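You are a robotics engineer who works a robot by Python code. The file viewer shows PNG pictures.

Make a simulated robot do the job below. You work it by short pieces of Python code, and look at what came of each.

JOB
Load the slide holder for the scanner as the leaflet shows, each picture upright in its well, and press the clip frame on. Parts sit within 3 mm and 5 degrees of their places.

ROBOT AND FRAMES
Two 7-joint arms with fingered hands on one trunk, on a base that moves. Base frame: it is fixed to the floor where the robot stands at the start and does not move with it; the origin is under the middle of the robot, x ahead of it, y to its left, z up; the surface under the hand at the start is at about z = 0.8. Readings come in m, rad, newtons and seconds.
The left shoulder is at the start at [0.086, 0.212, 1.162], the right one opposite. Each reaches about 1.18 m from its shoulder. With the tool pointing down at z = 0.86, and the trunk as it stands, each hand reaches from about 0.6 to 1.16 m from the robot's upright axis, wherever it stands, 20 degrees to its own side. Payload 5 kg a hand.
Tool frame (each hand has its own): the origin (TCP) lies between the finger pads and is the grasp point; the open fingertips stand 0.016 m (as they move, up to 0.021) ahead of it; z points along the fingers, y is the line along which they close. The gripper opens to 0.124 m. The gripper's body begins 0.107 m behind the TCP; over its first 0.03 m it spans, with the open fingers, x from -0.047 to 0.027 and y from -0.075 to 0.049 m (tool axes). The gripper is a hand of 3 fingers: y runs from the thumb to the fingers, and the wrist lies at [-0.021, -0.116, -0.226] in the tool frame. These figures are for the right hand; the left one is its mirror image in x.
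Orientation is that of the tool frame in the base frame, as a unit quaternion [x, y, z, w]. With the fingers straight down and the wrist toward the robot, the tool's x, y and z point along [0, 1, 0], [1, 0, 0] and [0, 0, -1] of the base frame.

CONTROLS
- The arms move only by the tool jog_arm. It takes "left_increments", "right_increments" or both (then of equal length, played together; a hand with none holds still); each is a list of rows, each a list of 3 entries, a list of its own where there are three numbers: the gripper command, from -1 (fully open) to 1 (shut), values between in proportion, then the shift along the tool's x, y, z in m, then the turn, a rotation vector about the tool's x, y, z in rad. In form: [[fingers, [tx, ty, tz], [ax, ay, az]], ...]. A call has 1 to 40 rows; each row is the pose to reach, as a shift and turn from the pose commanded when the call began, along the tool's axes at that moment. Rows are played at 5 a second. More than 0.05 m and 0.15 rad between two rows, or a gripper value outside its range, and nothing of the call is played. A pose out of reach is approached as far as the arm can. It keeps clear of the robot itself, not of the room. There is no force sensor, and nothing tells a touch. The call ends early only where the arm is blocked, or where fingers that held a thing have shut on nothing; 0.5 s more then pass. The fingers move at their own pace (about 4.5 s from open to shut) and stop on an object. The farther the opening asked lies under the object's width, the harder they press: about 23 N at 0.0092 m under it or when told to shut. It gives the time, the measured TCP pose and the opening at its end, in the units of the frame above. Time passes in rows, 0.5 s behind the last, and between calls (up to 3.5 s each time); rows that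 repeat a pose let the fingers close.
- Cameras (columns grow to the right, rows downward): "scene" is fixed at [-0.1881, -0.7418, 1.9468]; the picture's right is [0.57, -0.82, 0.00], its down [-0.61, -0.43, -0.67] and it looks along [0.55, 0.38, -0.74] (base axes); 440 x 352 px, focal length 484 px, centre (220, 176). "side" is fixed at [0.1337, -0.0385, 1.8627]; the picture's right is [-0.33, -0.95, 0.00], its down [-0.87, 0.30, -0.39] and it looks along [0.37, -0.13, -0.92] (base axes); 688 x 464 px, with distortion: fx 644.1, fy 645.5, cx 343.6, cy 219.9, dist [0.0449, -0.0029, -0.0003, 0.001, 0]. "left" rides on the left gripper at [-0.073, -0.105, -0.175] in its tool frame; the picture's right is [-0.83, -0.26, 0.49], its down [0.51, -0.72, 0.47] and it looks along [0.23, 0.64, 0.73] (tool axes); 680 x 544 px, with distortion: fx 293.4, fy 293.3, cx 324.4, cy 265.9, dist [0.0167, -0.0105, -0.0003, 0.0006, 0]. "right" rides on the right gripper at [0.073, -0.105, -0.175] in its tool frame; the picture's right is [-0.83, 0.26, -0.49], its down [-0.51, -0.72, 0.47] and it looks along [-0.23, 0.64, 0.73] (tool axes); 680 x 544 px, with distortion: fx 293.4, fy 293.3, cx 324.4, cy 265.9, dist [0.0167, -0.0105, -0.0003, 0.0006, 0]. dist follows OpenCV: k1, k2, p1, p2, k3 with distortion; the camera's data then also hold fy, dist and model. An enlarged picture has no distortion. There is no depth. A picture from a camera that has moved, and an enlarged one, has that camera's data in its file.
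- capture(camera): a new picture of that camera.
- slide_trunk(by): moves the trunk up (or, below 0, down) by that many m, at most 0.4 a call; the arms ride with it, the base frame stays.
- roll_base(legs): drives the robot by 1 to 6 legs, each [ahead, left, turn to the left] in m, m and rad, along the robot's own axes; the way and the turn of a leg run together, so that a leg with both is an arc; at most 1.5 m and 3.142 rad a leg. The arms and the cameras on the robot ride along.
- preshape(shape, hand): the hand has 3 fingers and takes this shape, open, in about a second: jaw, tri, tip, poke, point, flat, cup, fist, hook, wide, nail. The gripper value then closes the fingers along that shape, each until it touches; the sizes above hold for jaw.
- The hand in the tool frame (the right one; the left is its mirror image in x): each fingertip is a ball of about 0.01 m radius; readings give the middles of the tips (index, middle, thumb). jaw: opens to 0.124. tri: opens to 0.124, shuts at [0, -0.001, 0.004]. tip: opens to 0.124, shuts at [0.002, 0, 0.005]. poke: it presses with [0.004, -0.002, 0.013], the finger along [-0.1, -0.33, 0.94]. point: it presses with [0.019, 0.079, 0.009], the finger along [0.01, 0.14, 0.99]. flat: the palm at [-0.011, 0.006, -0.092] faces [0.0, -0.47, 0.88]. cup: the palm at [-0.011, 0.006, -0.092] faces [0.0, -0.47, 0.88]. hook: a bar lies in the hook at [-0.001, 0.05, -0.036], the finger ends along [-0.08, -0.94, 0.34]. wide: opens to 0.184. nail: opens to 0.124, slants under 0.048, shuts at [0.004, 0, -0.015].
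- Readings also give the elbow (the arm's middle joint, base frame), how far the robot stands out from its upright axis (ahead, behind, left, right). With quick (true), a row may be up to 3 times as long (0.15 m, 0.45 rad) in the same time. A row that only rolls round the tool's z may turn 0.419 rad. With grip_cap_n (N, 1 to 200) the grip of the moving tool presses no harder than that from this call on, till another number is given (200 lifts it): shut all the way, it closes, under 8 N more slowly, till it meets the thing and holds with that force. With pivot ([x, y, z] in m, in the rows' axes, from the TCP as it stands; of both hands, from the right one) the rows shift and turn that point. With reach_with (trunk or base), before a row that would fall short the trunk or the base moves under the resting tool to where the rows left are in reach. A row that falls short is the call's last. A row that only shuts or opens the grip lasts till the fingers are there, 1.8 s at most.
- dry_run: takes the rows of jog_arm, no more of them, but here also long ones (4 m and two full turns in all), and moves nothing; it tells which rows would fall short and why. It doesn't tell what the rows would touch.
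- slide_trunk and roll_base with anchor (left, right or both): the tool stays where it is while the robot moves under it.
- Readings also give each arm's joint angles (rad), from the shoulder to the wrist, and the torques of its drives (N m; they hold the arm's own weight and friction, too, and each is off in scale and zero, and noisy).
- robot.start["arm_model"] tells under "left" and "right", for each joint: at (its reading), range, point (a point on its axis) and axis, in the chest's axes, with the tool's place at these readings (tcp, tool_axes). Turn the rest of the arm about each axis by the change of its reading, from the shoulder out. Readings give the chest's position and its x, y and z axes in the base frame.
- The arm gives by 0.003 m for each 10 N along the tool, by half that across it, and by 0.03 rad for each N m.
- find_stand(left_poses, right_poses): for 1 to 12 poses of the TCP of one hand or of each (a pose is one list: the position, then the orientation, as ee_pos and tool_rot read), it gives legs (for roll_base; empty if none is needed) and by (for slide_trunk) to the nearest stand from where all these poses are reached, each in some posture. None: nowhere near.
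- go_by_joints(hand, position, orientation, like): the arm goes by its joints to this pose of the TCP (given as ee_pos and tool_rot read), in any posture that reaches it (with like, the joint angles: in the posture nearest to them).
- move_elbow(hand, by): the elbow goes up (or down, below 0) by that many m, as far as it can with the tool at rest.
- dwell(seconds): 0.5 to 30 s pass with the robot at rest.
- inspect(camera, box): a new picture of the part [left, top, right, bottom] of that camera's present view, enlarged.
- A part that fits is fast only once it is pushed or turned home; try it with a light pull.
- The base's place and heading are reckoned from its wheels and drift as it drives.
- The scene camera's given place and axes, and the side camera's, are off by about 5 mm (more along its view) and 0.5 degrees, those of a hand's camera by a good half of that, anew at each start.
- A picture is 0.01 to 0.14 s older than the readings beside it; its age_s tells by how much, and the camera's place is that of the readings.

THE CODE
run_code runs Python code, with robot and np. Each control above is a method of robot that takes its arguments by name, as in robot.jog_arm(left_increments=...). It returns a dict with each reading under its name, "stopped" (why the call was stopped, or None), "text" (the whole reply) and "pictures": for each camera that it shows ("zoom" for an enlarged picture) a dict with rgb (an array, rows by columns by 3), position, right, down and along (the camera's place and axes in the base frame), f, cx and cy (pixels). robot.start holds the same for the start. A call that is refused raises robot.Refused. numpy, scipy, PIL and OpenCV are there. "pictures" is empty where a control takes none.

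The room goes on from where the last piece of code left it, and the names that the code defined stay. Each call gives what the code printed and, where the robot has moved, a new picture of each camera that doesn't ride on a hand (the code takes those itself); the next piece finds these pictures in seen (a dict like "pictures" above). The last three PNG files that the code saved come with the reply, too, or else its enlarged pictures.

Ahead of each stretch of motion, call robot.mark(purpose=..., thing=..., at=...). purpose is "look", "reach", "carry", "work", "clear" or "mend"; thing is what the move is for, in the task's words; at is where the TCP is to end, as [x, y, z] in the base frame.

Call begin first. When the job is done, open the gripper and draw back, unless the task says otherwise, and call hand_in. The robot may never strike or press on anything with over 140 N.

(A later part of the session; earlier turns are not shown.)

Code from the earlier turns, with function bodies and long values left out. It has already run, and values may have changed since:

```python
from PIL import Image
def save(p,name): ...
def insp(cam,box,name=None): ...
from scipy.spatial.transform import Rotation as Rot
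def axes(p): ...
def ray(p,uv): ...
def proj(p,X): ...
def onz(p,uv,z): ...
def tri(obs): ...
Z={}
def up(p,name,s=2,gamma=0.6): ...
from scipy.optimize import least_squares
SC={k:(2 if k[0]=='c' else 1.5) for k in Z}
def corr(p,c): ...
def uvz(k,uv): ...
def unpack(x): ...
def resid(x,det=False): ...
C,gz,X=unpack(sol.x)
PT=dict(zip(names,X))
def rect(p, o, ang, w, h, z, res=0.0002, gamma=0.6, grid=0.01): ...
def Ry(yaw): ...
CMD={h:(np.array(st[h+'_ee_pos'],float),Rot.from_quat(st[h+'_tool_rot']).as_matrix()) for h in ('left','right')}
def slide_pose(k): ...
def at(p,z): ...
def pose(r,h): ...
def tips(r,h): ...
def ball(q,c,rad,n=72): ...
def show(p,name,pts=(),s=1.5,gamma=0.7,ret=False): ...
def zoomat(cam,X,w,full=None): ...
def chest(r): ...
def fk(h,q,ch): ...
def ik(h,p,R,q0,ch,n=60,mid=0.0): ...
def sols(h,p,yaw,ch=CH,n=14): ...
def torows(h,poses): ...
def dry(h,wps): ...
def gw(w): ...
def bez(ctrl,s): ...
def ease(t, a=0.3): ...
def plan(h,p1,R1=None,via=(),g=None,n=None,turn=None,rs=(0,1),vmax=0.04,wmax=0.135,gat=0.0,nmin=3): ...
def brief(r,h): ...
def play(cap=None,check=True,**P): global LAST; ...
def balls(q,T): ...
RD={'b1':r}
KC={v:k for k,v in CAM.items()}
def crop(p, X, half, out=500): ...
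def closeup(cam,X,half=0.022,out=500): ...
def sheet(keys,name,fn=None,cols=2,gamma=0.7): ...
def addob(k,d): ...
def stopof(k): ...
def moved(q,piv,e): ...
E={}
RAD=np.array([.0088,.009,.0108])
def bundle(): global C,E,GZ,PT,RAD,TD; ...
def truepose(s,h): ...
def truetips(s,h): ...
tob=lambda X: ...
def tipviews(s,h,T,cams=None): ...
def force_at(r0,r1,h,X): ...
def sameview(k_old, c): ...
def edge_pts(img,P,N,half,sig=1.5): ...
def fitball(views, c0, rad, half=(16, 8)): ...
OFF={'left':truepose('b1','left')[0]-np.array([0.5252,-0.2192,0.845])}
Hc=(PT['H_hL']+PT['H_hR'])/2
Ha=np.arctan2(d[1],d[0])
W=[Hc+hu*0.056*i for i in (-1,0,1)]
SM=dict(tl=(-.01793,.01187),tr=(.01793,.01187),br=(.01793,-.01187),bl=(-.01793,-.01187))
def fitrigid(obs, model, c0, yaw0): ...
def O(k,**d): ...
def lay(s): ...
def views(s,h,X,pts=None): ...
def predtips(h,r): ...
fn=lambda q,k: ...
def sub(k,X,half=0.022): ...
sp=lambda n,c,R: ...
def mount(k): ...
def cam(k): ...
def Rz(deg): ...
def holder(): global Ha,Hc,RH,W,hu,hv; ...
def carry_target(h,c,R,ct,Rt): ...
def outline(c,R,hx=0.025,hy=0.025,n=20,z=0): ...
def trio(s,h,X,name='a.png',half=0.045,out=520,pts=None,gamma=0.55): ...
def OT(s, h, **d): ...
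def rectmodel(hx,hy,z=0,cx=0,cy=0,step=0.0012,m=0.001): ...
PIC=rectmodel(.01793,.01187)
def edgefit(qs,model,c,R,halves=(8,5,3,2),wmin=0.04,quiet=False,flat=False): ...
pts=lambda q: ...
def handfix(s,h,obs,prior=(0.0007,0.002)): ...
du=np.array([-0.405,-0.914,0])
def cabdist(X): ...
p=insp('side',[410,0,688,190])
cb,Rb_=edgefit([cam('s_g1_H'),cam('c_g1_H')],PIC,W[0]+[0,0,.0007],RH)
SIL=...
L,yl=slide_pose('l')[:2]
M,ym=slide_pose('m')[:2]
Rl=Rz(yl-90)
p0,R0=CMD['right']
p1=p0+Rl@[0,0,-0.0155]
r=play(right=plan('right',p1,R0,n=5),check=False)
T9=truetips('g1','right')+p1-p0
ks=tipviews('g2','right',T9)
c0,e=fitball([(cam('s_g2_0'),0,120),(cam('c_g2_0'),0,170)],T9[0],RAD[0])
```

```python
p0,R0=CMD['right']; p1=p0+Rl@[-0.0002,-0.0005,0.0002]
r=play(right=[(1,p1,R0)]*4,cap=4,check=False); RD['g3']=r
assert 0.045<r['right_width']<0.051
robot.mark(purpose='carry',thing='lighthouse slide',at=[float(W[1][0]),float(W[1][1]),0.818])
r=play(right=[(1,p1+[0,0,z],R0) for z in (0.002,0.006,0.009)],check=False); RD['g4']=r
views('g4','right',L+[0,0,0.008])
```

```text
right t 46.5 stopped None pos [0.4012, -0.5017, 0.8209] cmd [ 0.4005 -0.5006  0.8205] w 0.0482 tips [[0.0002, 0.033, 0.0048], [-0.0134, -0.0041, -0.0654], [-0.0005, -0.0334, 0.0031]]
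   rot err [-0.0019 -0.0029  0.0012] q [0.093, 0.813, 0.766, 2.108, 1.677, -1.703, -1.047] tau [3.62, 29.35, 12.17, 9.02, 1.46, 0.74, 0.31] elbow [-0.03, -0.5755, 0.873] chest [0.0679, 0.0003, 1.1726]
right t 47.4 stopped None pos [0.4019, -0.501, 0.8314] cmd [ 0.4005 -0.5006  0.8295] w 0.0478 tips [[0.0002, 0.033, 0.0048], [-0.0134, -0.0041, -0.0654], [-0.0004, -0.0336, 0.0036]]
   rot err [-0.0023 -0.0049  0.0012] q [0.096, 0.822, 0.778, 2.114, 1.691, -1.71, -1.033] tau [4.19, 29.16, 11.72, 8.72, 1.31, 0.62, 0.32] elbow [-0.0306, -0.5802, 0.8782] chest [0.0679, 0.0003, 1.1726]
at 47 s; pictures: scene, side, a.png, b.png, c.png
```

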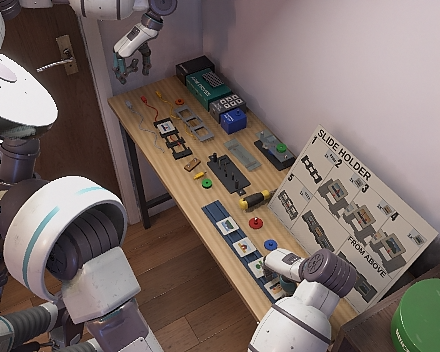

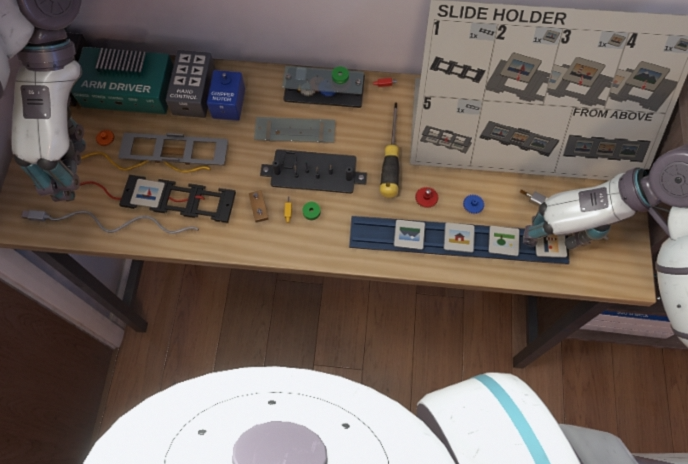

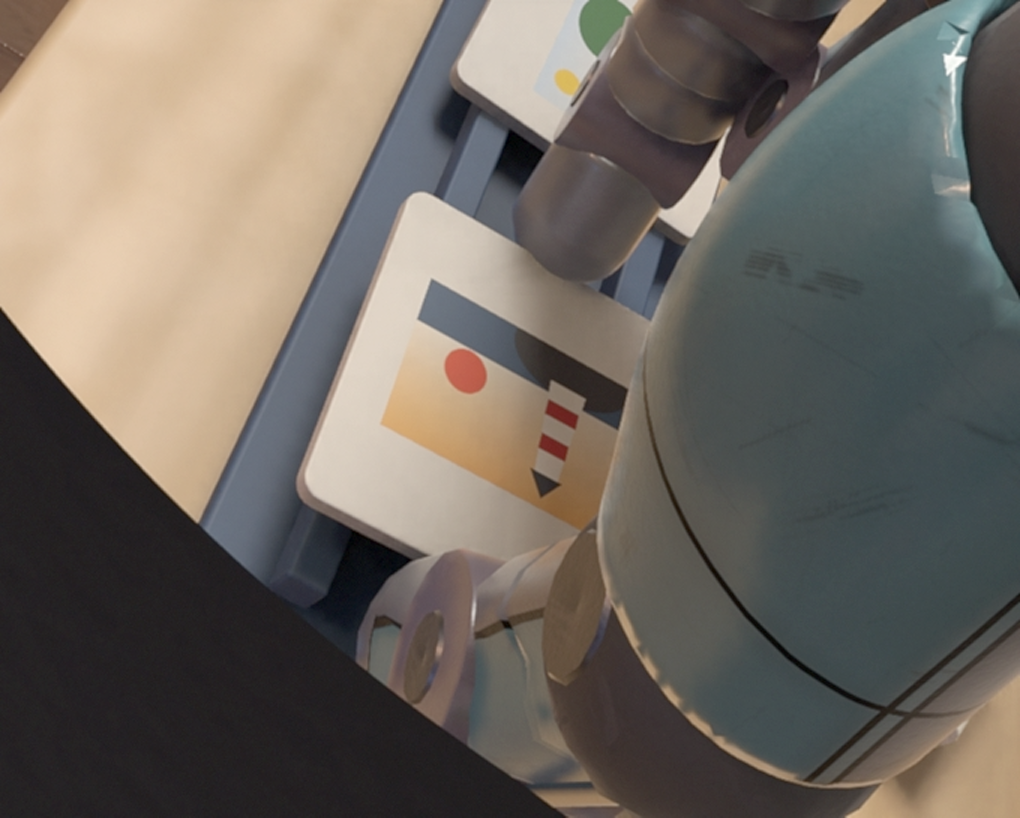

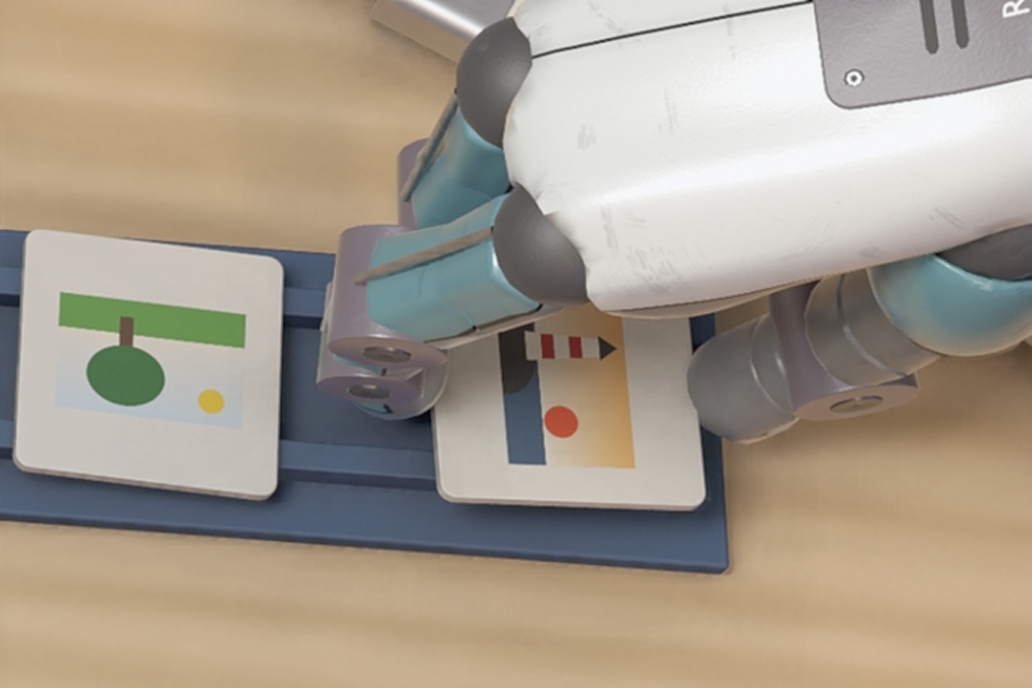

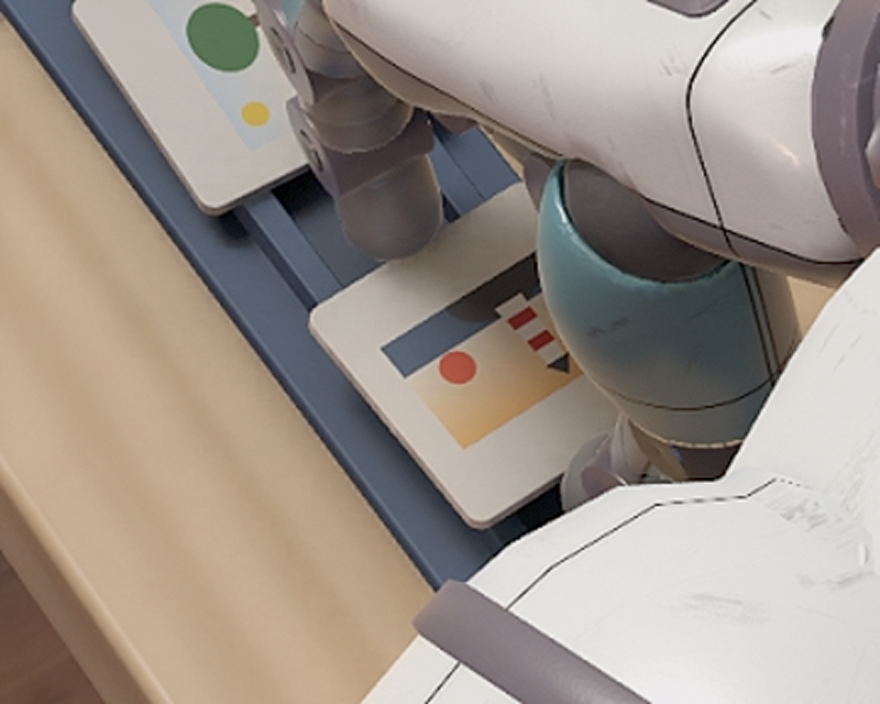

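```python
c,R=edgefit([cam('s_g4'),cam('c_g4')],PIC,L+Rl@[0,0,0.009],Rl,halves=(12,8,5,3,2)); print((c-L)@Rl*1000)
T9=predtips('right',r); ks=tipviews('g4','right',T9,('side','scene'))
c0,e=fitball([(cam('s_g4_0'),0,120),(cam('c_g4_0'),0,170)],T9[0],RAD[0]); print('index',(c0-c)@R*1000,'thumb',(T9[2]+c0-T9[0]-c)@R*1000)
assert abs(c[2]-L[2]-0.009)<0.002 and abs(R[2,2])>0.998
p1,R1=carry_target('right',c,Rz(np.degrees(np.arctan2(R[1,1],R[0,1]))-90),W[1]+[0,0,0.021],RH); p0=CMD['right'][0]
ps=plan('right',p1,R1,via=[p0+[0,0,0.09],p1+[0,0,0.08]],rs=(0.08,0.92),vmax=0.042,wmax=0.12); print(len(ps),p1)
r=play(right=ps); RD['g5']=r
views('g5','right',W[1]+[0,0,0.01],lambda q:[proj(q,[PT[k] for k in PT if k[0] in 'HF'])])
```

```text
edgefit c [ 0.4019 -0.5001  0.8229] yaw -111.41 rise x -0.06 y 0.73 inliers 146 of 149
[-0.6562  0.3643  8.4989]
index [  0.5533 -32.6766   2.4905] thumb [ 0.3513 33.9052  0.4446]
34 [0.6997 0.0873 0.8366]
right t 54.5 stopped None pos [0.7007, 0.0874, 0.8373] cmd [0.6997 0.0873 0.8366] w 0.0478 tips [[0.0002, 0.033, 0.0048], [-0.0134, -0.0041, -0.0654], [-0.0004, -0.0336, 0.0036]]
   rot err [0.0056 0.0005 0.0011] q [1.775, 0.232, -1.204, 1.267, 1.841, -1.766, -1.585] tau [44.05, -0.3, 14.73, 7.89, 1.29, -0.08, 0.38] elbow [0.5305, -0.2878, 1.0073] chest [0.0679, 0.0003, 1.1725]
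at 55 s; pictures: scene, side, a.png, b.png, c.png
```

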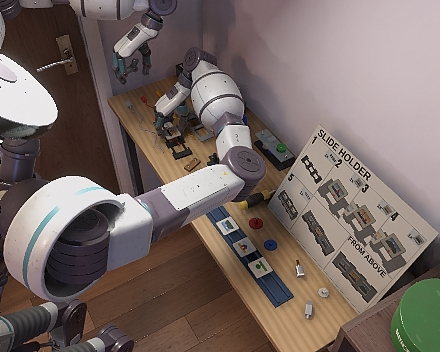

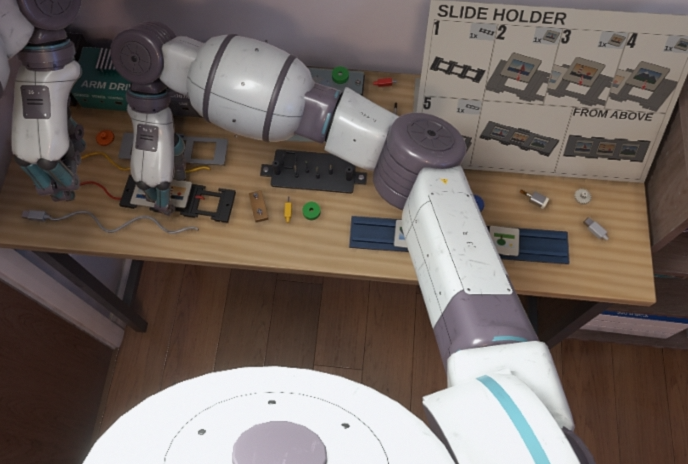

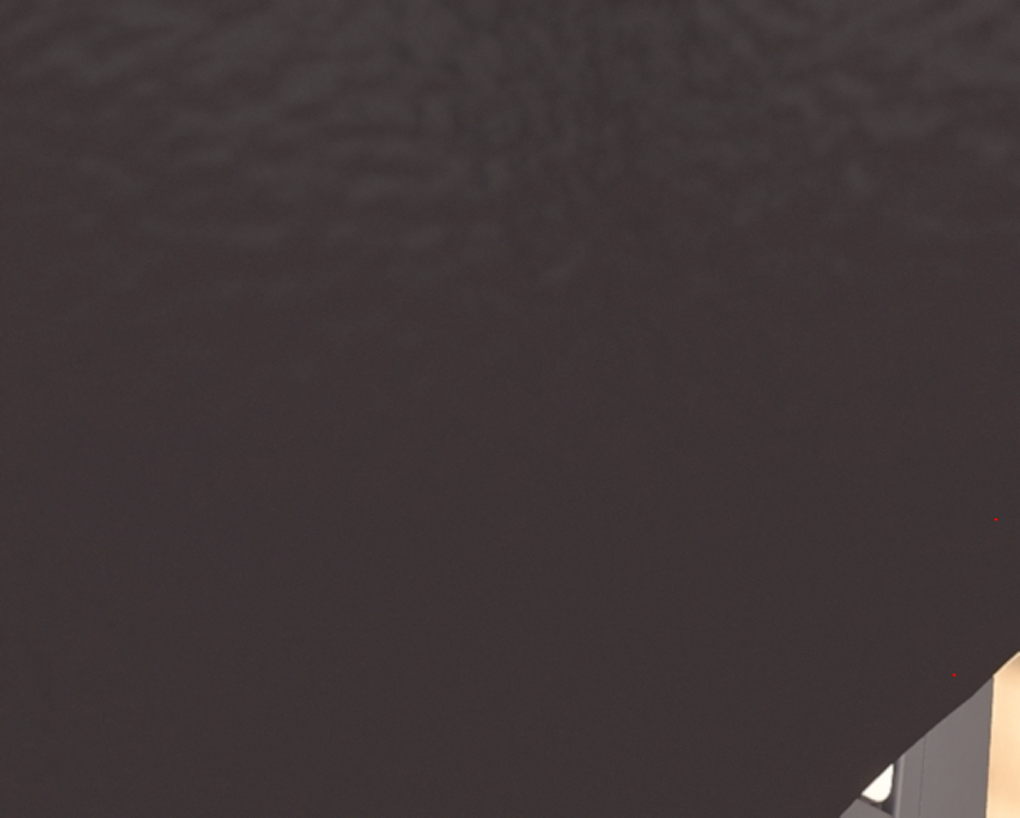

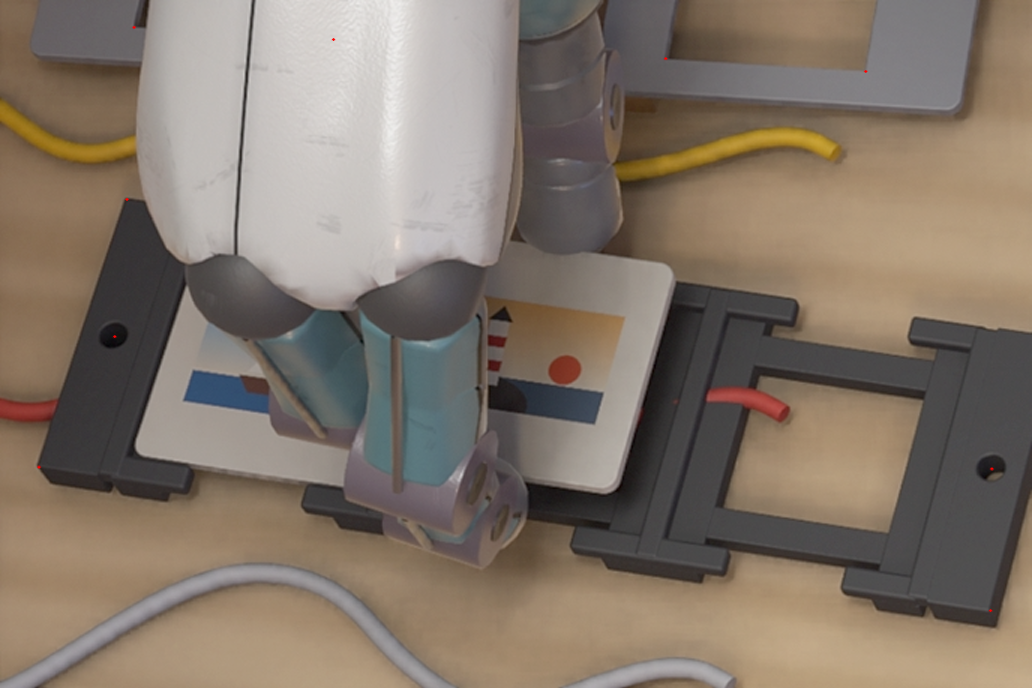

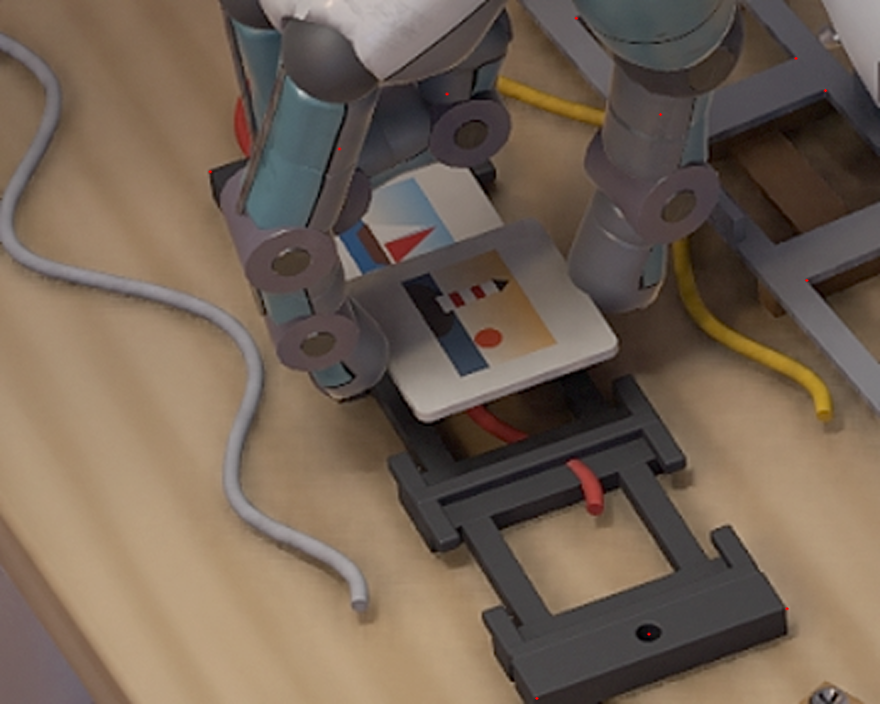

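```python
c,R=edgefit([cam('s_g5'),cam('c_g5')],PIC,W[1]+[0,0,0.021],RH,halves=(12,8,5,3,2)); print((c-W[1])@RH*1000,np.degrees(Ha)+90)
assert np.linalg.norm(c-W[1]-[0,0,0.021])<0.004
unb=Rot.from_euler('x',-0.65,degrees=True).as_matrix()
p0,R0=CMD['right']; p1,R1=carry_target('right',c,R@unb,W[1]+RH@[0,-0.0002,0.0040],RH)
r=play(right=plan('right',p1,R1,via=[p0+(p1-p0)*[1,1,0.3]],n=6),check=False); RD['g6']=r
print(force_at(RD['g5'],r,'right',p1))
def two(s,X,c0,R0,model=PIC,ws=(115,60),halves=(12,8,5,3,2)):
    for c_,w in zip(('side','scene'),ws): k=KC[c_]+'_'+s; Z[k]=zoomat(c_,X,w); SC[k]=1.5
    c,R=edgefit([cam('s_'+s),cam('c_'+s)],model,c0,R0,halves=halves); print('rel',(c-X)@RH*1000)
    ims=[]
    for k in ('s_'+s,'c_'+s):
        q=crop(cam(k),X,0.045,600); ims.append(show(q,None,[proj(q,outline(c,R,n=8)),proj(q,outline(X,RH,.0258,.0258,n=8)),proj(q,outline(c,R,.01793,.01187,5))],gamma=0.5,s=1,ret=True))
    Image.fromarray(np.hstack(ims)).save('a.png'); return c,R
c,R=two('g6',W[1],W[1]+[0,0,.004],RH)
```

```text
edgefit c [0.6996 0.0883 0.8315] yaw -28.21 rise x -0.06 y 1.30 inliers 162 of 164
[-0.0465 -0.5852 22.5016] -28.235131923127994
right t 56.1 stopped None pos [0.7002, 0.0868, 0.8197] cmd [0.7001 0.0871 0.8181] w 0.0478 tips [[0.0002, 0.033, 0.0048], [-0.0134, -0.0041, -0.0654], [-0.0004, -0.0336, 0.0036]]
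   rot err [ 0.0056  0.0021 -0.0011] q [1.754, 0.227, -1.206, 1.246, 1.833, -1.763, -1.606] tau [43.2, -0.79, 14.87, 7.68, 1.42, -0.2, 0.31] elbow [0.5283, -0.2889, 0.997] chest [0.0679, 0.0003, 1.1725]
(array([ 0.7692, -0.056 ,  0.3574]), array([ 0.7315,  0.5545, -1.0589,  0.9337, -0.486 ,  1.0372,  3.0116]))
edgefit c [0.6992 0.0878 0.8122] yaw -28.25 rise x 0.50 y 1.19 inliers 161 of 163
rel [ 0.5713 -0.7425  3.2021]
at 56 s; pictures: scene, side, a.png
```

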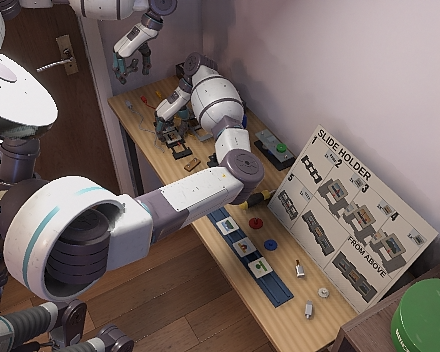

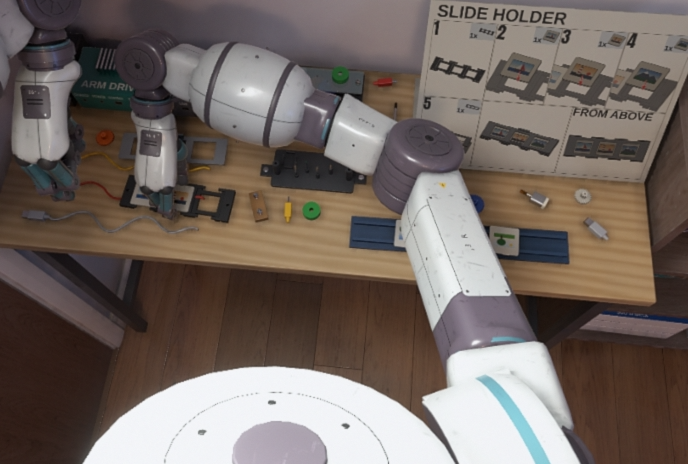

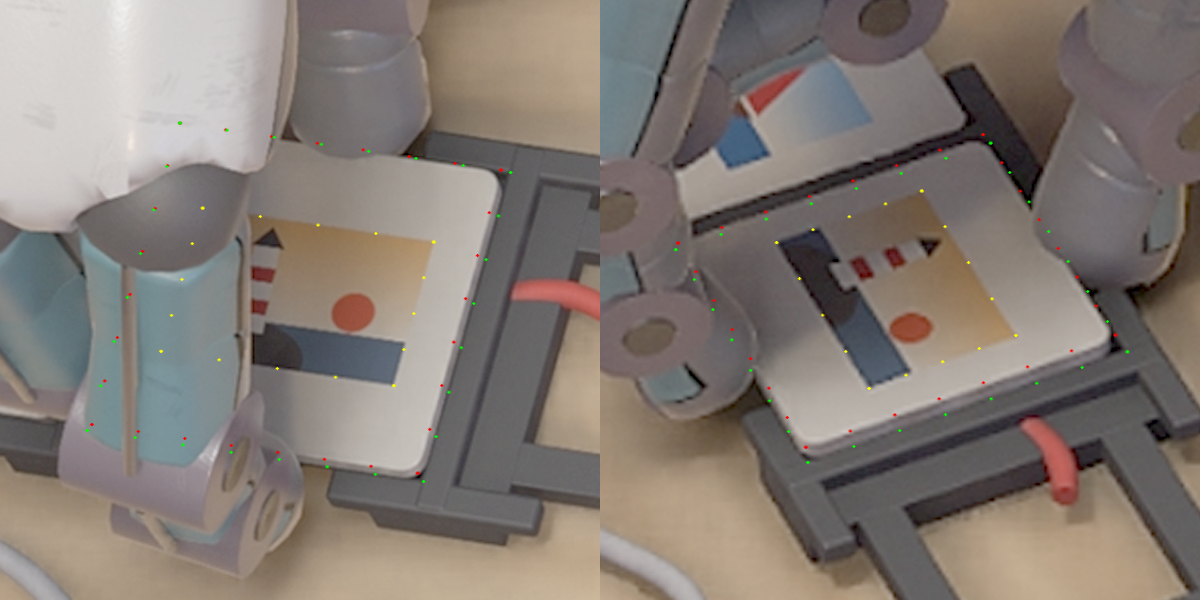

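```python
p0,R0=CMD['right']; p1=p0+RH@[-0.00055,0.0006,0]
r=play(right=[(1,p1,R0),(1,p1,R0)],check=False); RD['g7']=r
print(force_at(RD['g5'],r,'right',p1))
c,R=two('g7',W[1],c,R)
d=(c-W[1])@RH*1000
if abs(d[0])<0.4 and abs(d[1]+0.15)<0.4:
    go=gw(0.056); r=play(right=[(go,p1,R0),(go,p1,R0)],check=False); RD['g8']=r
    c,R=two('g8',W[1],W[1]+[0,0,.001],RH)
```

```text
right t 56.6 stopped None pos [0.7003, 0.088, 0.8187] cmd [0.7009 0.0873 0.8181] w 0.0478 tips [[0.0002, 0.033, 0.0048], [-0.0134, -0.0041, -0.0654], [-0.0004, -0.0336, 0.0036]]
   rot err [ 0.0039  0.001  -0.0011] q [1.754, 0.225, -1.206, 1.243, 1.831, -1.763, -1.607] tau [44.27, -0.64, 14.49, 8.35, 1.39, -0.14, 0.43] elbow [0.5281, -0.2852, 0.9971] chest [0.0679, 0.0004, 1.1725]
(array([ 0.5485,  0.0167, -0.2236]), array([-0.5416,  0.3496,  0.5709, -0.6957,  0.3795, -0.2158, -0.9074]))
edgefit c [0.6999 0.0882 0.8129] yaw -28.28 rise x 0.33 y 0.77 inliers 162 of 165
rel [-0.1682 -0.3295  3.9493]
right t 58.2 stopped None pos [0.7002, 0.088, 0.8188] cmd [0.7009 0.0873 0.8181] w 0.0557 tips [[0.0, 0.0373, 0.0063], [-0.0138, -0.005, -0.0582], [0.0003, -0.0395, 0.0033]]
   rot err [0.0029 0.0027 0.0017] q [1.754, 0.225, -1.206, 1.243, 1.831, -1.763, -1.607] tau [43.85, -0.55, 14.71, 7.7, 1.37, -0.18, 0.29] elbow [0.5299, -0.2879, 0.9974] chest [0.0679, 0.0003, 1.1725]
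edgefit c [0.7001 0.0883 0.8096] yaw -28.62 rise x 0.08 y 0.79 inliers 165 of 166
rel [-0.3095 -0.2414  0.6151]
at 58 s; pictures: scene, side, a.png
```

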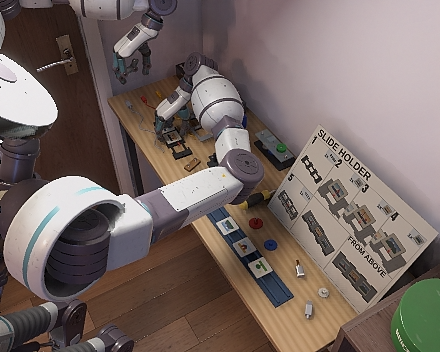

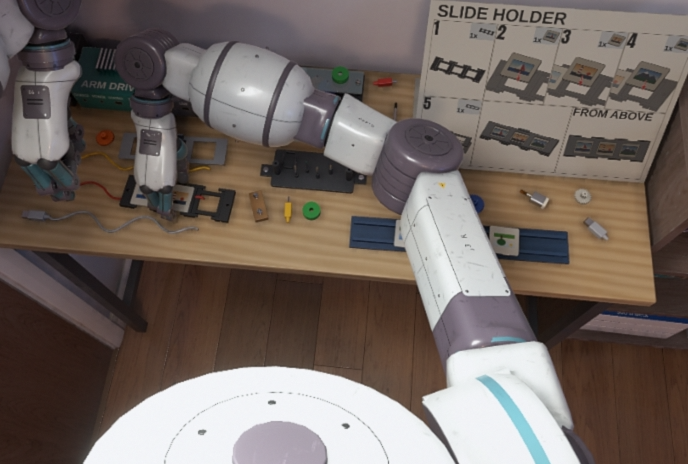

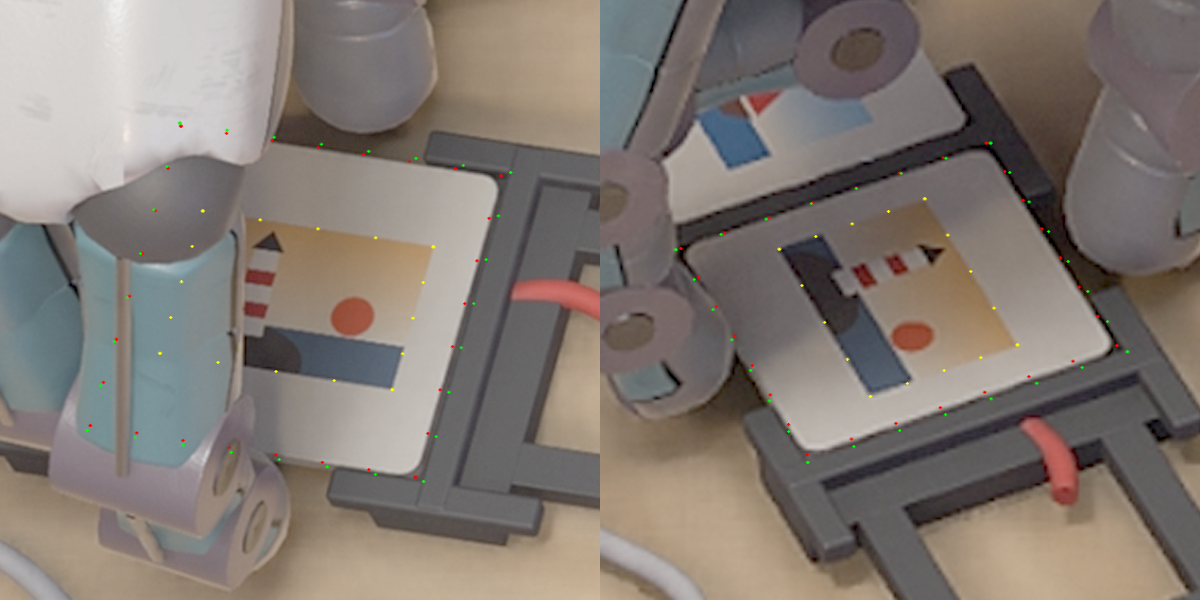

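```python
p0,R0=CMD['right']; pw=np.array([0.46,-0.57,1.02])
robot.mark(purpose='clear',thing='lighthouse slide',at=pw.tolist())
ps=plan('right',pw,Ry(np.radians(90)),via=[p0+[0,0,0.09],p0+[0,0,0.10],p0+[-0.1,-0.25,0.12]],rs=(0.2,1),vmax=0.048); print(len(ps),[o[1]-p0 for o in ps[:12]])
r=play(right=ps); RD['g9']=r
Rm=Rz(ym-90)
for c_,w in (('side',115),('scene',60)): k=KC[c_]+'_m0'; Z[k]=zoomat(c_,M,w); SC[k]=1.5
M2,Rm2=edgefit([cam('s_m0'),cam('c_m0')],PIC,M-du*0.0027,Rm,halves=(8,5,3,2)); print((M2-M)*1000)
Image.fromarray(np.hstack([rect(cam(k),M2,np.radians(ym-90),0.08,0.1,z,res=0.00016,gamma=0.8,grid=0.005) for k,z in (('s_m0',GZ['S']),('s_m0',GZ['R']))])).save('a.png')
```

```text
40 [array([-0.    , -0.    ,  0.0001]), array([-0.    , -0.    ,  0.0006]), array([-0.   , -0.   ,  0.002]), array([-0.    , -0.    ,  0.0045]), array([-0.    , -0.    ,  0.0084]), array([-0.    , -0.0001,  0.0136]), array([-0.0001, -0.0002,  0.02  ]), array([-0.0002, -0.0006,  0.0274]), array([-0.0006, -0.0014,  0.0353]), array([-0.0012, -0.003 ,  0.0435]), array([-0.0022, -0.0055,  0.0514]), array([-0.0037, -0.0093,  0.0589])]
right t 66.3 stopped None pos [0.4617, -0.5712, 1.0213] cmd [ 0.46 -0.57  1.02] w 0.0561 tips [[0.0, 0.0373, 0.0063], [-0.0129, -0.0052, -0.0571], [0.0003, -0.0395, 0.0033]]
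   rot err [-0.002  0.002  0.004] q [1.543, 1.772, -0.909, 1.812, 2.34, -1.566, -1.478] tau [9.43, 22.64, 17.43, -1.3, 1.27, -0.09, 0.36] elbow [0.0418, -0.6862, 1.2156] chest [0.0678, 0.0002, 1.1729]
edgefit c [ 0.4974 -0.2794  0.8143] yaw 154.38 rise x 0.13 y -0.83 inliers 194 of 194
[ 0.9226  2.3581 -0.1013]
at 66 s; pictures: scene, side, a.png
```

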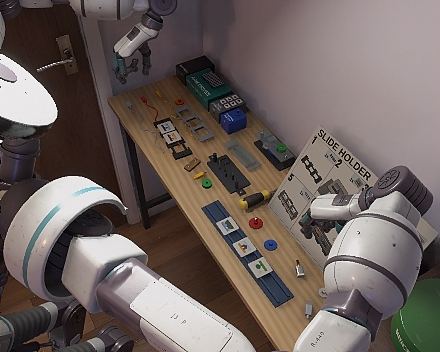

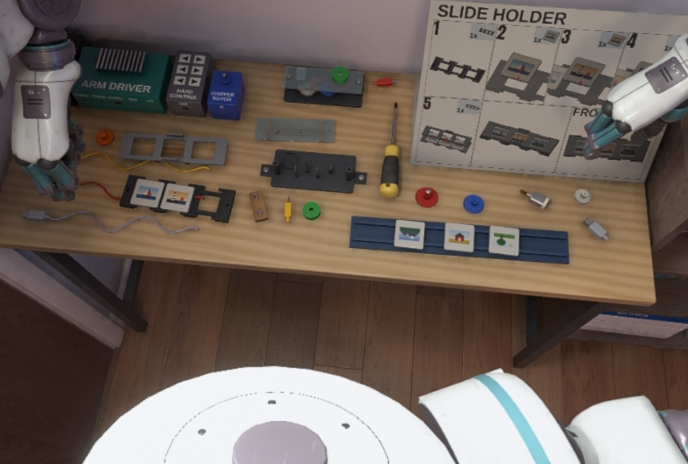

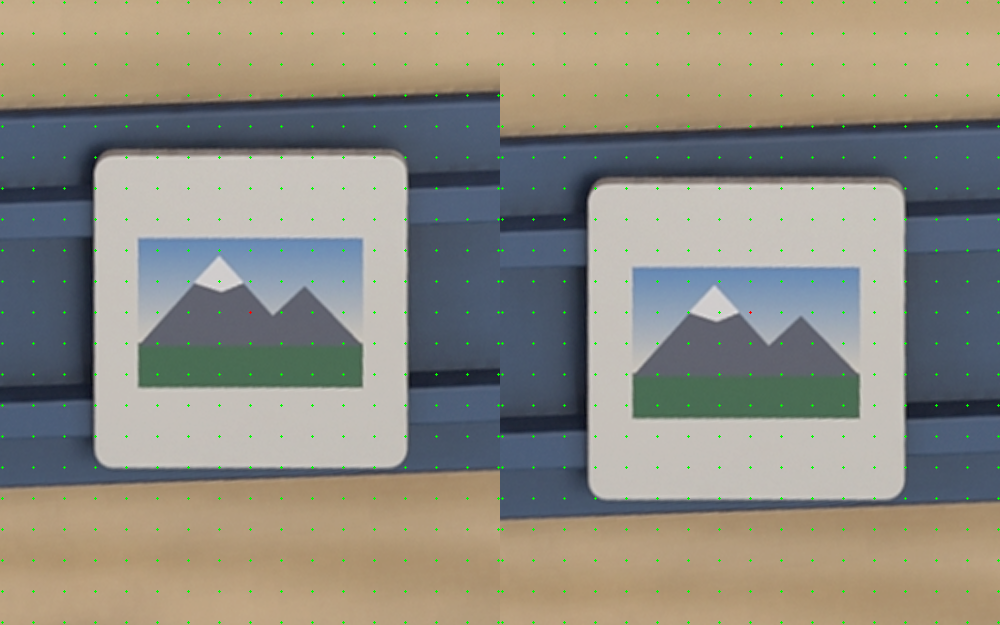

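```python
M=at(M2,GZ['S']); ym=154.38; Rm=Rz(ym-90); OFF['left']=np.array([0.0001,0.0005,-0.0002])
p1=M+Rm@[0,0,0.0217]-OFF['left']; R1=Ry(np.radians(ym))@Rot.from_rotvec([-0.036,0,0]).as_matrix()
robot.mark(purpose='reach',thing='mountain slide',at=[float(p1[0]),float(p1[1]),0.82])
ps=plan('left',p1,R1,via=[p1+[0,0,0.11]],g=gw(0.056),rs=(0,0.9),vmax=0.045); print(len(ps))
r=play(left=ps); RD['m1']=r
T9=predtips('left',r)
views('m1','left',M+[0,0,0.008],lambda q:[ball(q,T9[0],RAD[0],24),ball(q,T9[2],RAD[2],24),proj(q,[sp(n,M,Rm) for n in SM])])
```

```text
27
left t 71.9 stopped None pos [0.4979, -0.2794, 0.8349] cmd [ 0.4973 -0.2799  0.8363] w 0.0564 tips [[0.0001, 0.0384, 0.0045], [0.0128, -0.0034, -0.0573], [-0.0003, -0.0378, 0.0025]]
   rot err [ 0.0004  0.006  -0.0009] q [2.009, -0.194, -1.658, 1.319, 2.077, -1.801, -2.023] tau [35.72, -4.02, 15.51, 2.37, 1.12, -0.59, 0.04] elbow [0.5444, 0.0868, 1.1029] chest [0.0685, -0.0, 1.1727]
at 72 s; pictures: scene, side, a.png, b.png, c.png
```

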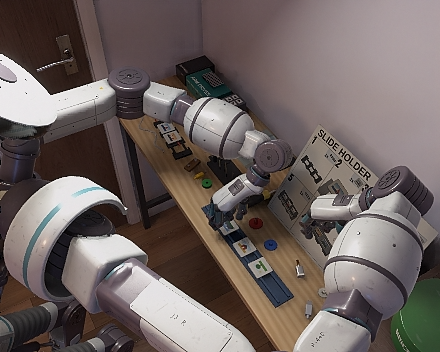

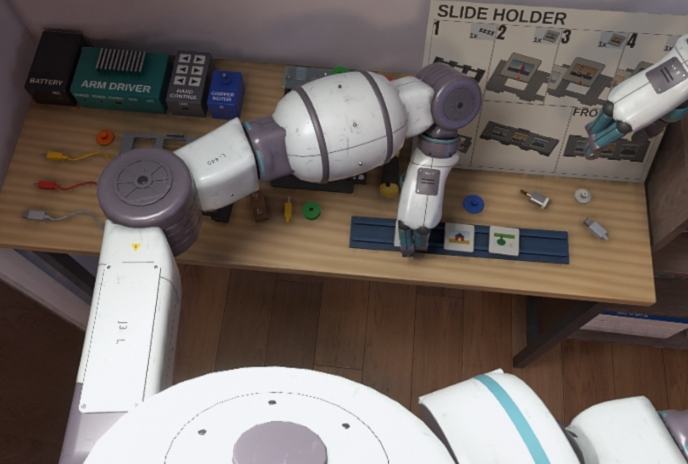

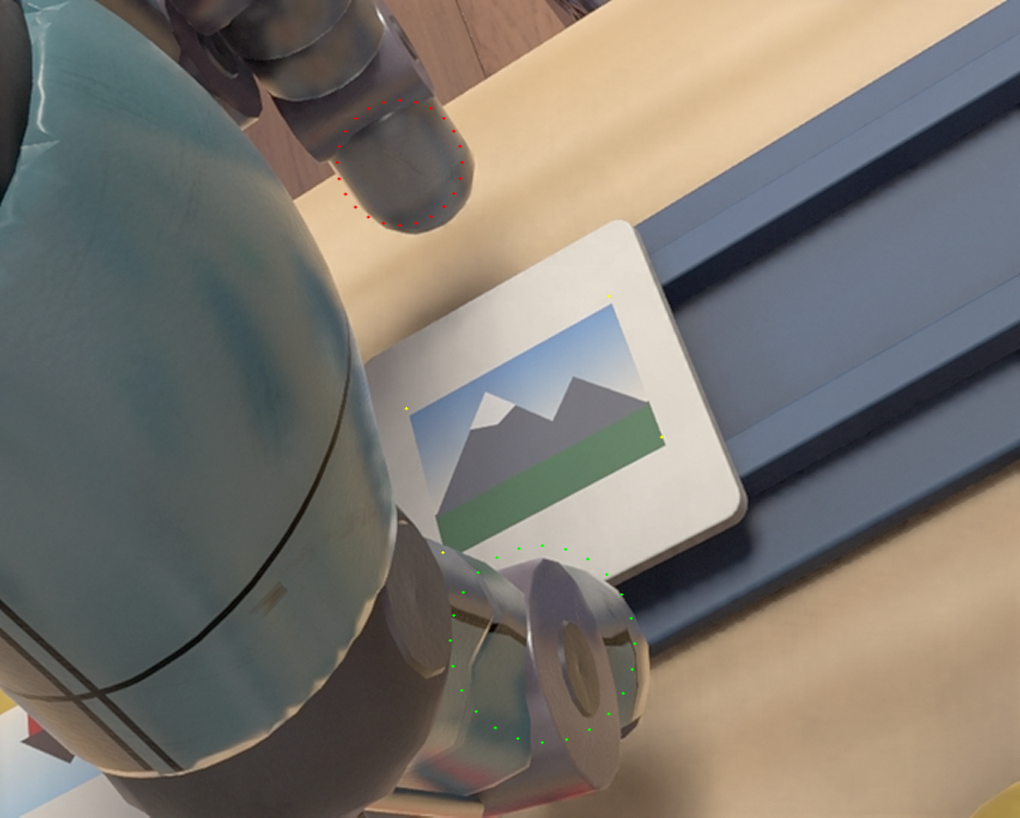

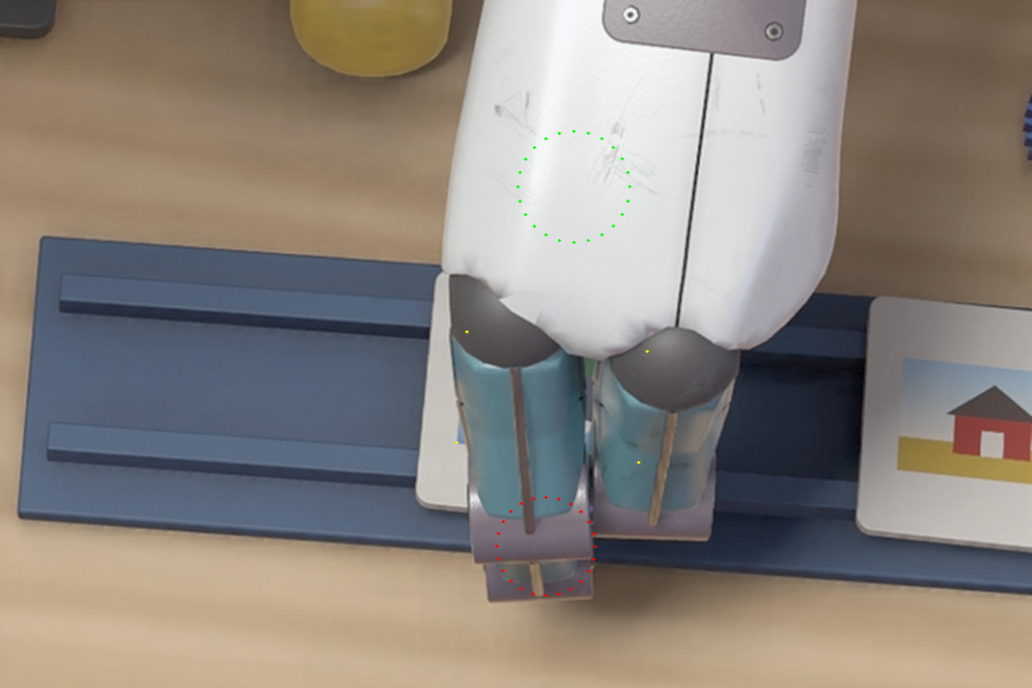

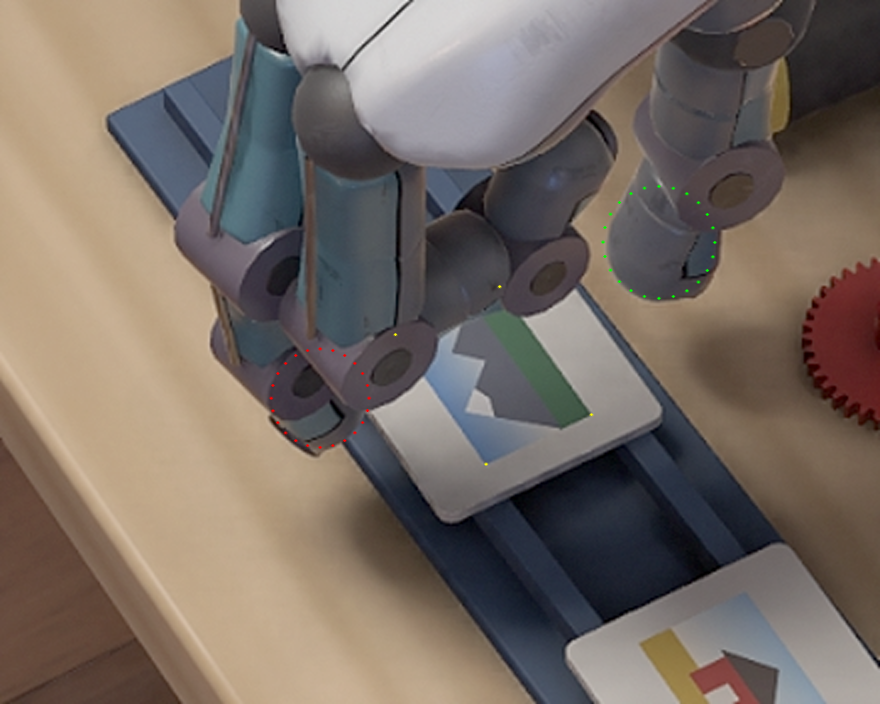

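```python
handfix('m1','left',[('l_m1',sp('tr',M,Rm),(612,304)),('l_m1',sp('tl',M,Rm),(409,415)),('l_m1',sp('br',M,Rm),(665,445))])
T9=truetips('m1','left'); print((T9-M)@Rm*1000); ks=tipviews('m1','left',T9)
c2,e=fitball([(cam('l_m1_2'),-60,10),(cam('c_m1_2'),85,200)],T9[2],RAD[2]); print('thumb',(c2-M)@Rm*1000,e,(c2-T9[2])*1000)
c0,e=fitball([(cam('l_m1_0'),-10,140),(cam('c_m1_0'),20,80)],T9[0],RAD[0]); print('index',(c0-M)@Rm*1000,e,(c0-T9[0])*1000)
sheet(ks[2:],'a.png',fn,gamma=0.6); sheet(ks[:1],'b.png',fn,gamma=0.6,cols=1)
```

```text
E [-0.0009  0.0005  0.0006  0.0004  0.      0.0006] max res 1.2 true-cmd [-0.0002  0.001  -0.0007] [ 0.0008  0.006  -0.0003]
[[  0.2427  39.0986  18.2714]
 [-12.3592  -5.2414  78.2959]
 [  0.616  -37.1186  17.0873]]
thumb [  0.4153 -38.6901  15.9406] 0.0710245950665666 [ 1.3302 -0.8605 -1.1466]
index [ 0.7192 38.6261 17.0592] 0.06320608485138046 [ 0.6321  0.2254 -1.2122]
at 72 s; pictures: a.png, b.png
```

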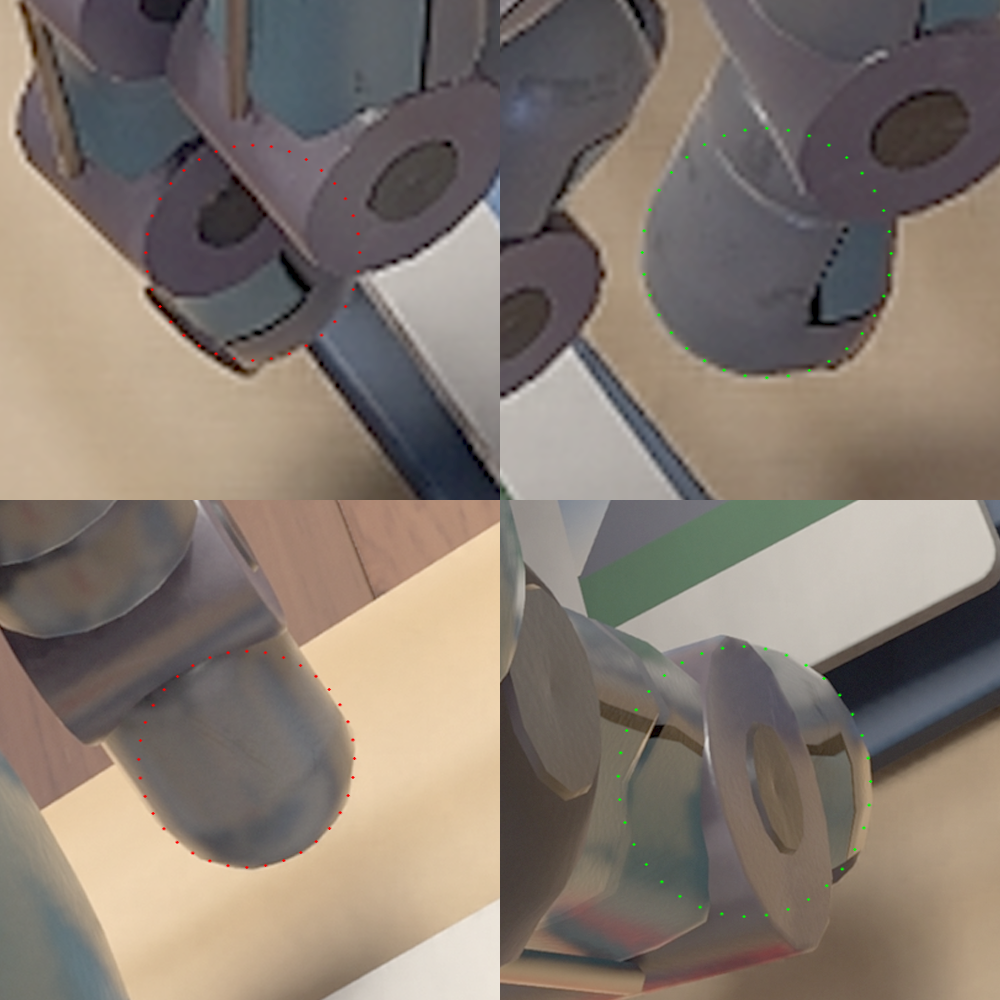

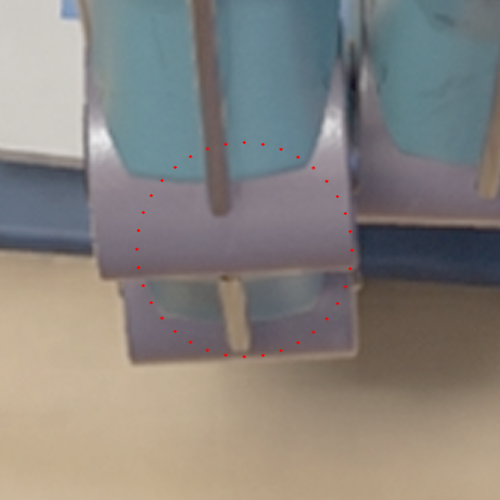

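```python
p0,R0=CMD['left']; p1=p0+Rm@[-0.00055,-0.0005,-0.0154]; T9=np.array([c0,T9[1],c2])+p1-p0
r=play(left=plan('left',p1,R0,via=[p0+(p1-p0)*[1,1,0.4]],n=5),check=False); RD['m2']=r
def handedge(s,h,keys,models,halves=(14,8,5,3,2),e0=None,prior=(0.0007,0.002),wmin=0.04):
    # pose of the hand from edges of known things; models: list of (P,D) in the base frame
    P=np.vstack([m[0] for m in models]); D=np.vstack([m[1] for m in models]); piv=pose(RD[s],h)[0]; e_=np.zeros(6) if e0 is None else e0
    for k in keys: mount(k)
    base=[corr(Z[k],C[k[0]]) for k in keys]
    for hf in halves:
        obs=[]
        for b in base:
            q=moved(b,piv,e_); u=proj(q,P); t=proj(q,P+D*0.001)-u; t/=np.linalg.norm(t,axis=1,keepdims=True); N=np.c_[-t[:,1],t[:,0]]
            e,w=edge_pts(q['rgb'],u,N,hf,sig=0.8); Hh,Ww=q['rgb'].shape[:2]
            m=(w>wmin)&(u[:,0]>3)&(u[:,1]>3)&(u[:,0]<Ww-3)&(u[:,1]<Hh-3); obs.append((b,P[m],e[m],N[m]))
        def f(x):
            d=np.concatenate([((proj(moved(b,piv,x),p)-e)*N).sum(1)/0.5 for b,p,e,N in obs])
            return np.r_[np.sign(d)*np.sqrt(np.log1p(d*d))*0.4,x[:3]/prior[0],x[3:]/prior[1]]
        s_=least_squares(f,e_,x_scale=0.001); e_=s_.x
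    E[s,h]=e_; p,Rr=truepose(s,h)
    print('handedge inliers',int((np.abs(s_.fun)<0.43).sum()),'of',len(s_.fun),'true-cmd',p-CMD[h][0],Rot.from_matrix(Rr@CMD[h][1].T).as_rotvec())
def placed(m,c,R): return c+m[0]@R.T,m[1]@R.T
def e_from_cmd(s,h): return np.r_[CMD[h][0]+OFF[h]-pose(RD[s],h)[0],0,0,0]
OFF['left']=truepose('m1','left')[0]-p0
Z['l_m2']=zoomat('left',M,190); handedge('m2','left',['l_m2'],[placed(PIC,M,Rm)],e0=e_from_cmd('m2','left'))
ks=tipviews('m2','left',T9,('scene','left'))
c2,e=fitball([(cam('l_m2_2'),-60,10),(cam('c_m2_2'),85,200)],T9[2],RAD[2]); print('thumb',(c2-M)@Rm*1000,e,(c2-T9[2])*1000)
c0,e=fitball([(cam('l_m2_0'),-10,140),(cam('c_m2_0'),20,80)],T9[0],RAD[0]); print('index',(c0-M)@Rm*1000,e,(c0-T9[0])*1000)
print(force_at(RD['m1'],r,'left',p1)); sheet(ks,'d.png',fn,gamma=0.6)
if abs((c2-M)[2]-0.0003)<0.0007 and abs((c0-M)[2]-0.0015)<0.0009:
    r=play(left=[(1,p1,R0)]*4,cap=4,check=False); RD['m3']=r
    assert 0.0455<r['left_width']<0.051
    robot.mark(purpose='carry',thing='mountain slide',at=[float(W[2][0]),float(W[2][1]),0.818])
    r=play(left=[(1,p1+[0,0,z],R0) for z in (0.002,0.006,0.009)],check=False); RD['m4']=r
    views('m4','left',M+[0,0,0.008])
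```

```text
left t 73.2 stopped None pos [0.4997, -0.2802, 0.8207] cmd [ 0.4975 -0.2806  0.8209] w 0.0564 tips [[0.0001, 0.0384, 0.0045], [0.0128, -0.0034, -0.0573], [-0.0003, -0.0378, 0.0025]]
   rot err [ 0.0004  0.006  -0.0009] q [1.99, -0.197, -1.669, 1.307, 2.058, -1.796, -2.033] tau [35.86, -4.55, 15.53, 3.08, 0.99, -0.54, 0.03] elbow [0.5412, 0.0842, 1.0899] chest [0.0685, -0.0, 1.1727]
handedge inliers 81 of 89 true-cmd [0.0001 0.0008 0.0004] [-0.0001  0.0053 -0.0009]
thumb [ -0.4848 -39.2508   1.1932] 0.08294842755316237 [-0.0967 -0.342   0.6525]
index [-0.1908 38.2819  2.3895] 0.07273150575718267 [-0.2961 -0.2572  0.7303]
(array([-0.2548,  0.1743,  0.3149]), array([-0.3657,  1.1936, -0.242 , -2.0639,  0.747 ,  0.1827, -0.0302]))
at 73 s; pictures: scene, side, d.png
```

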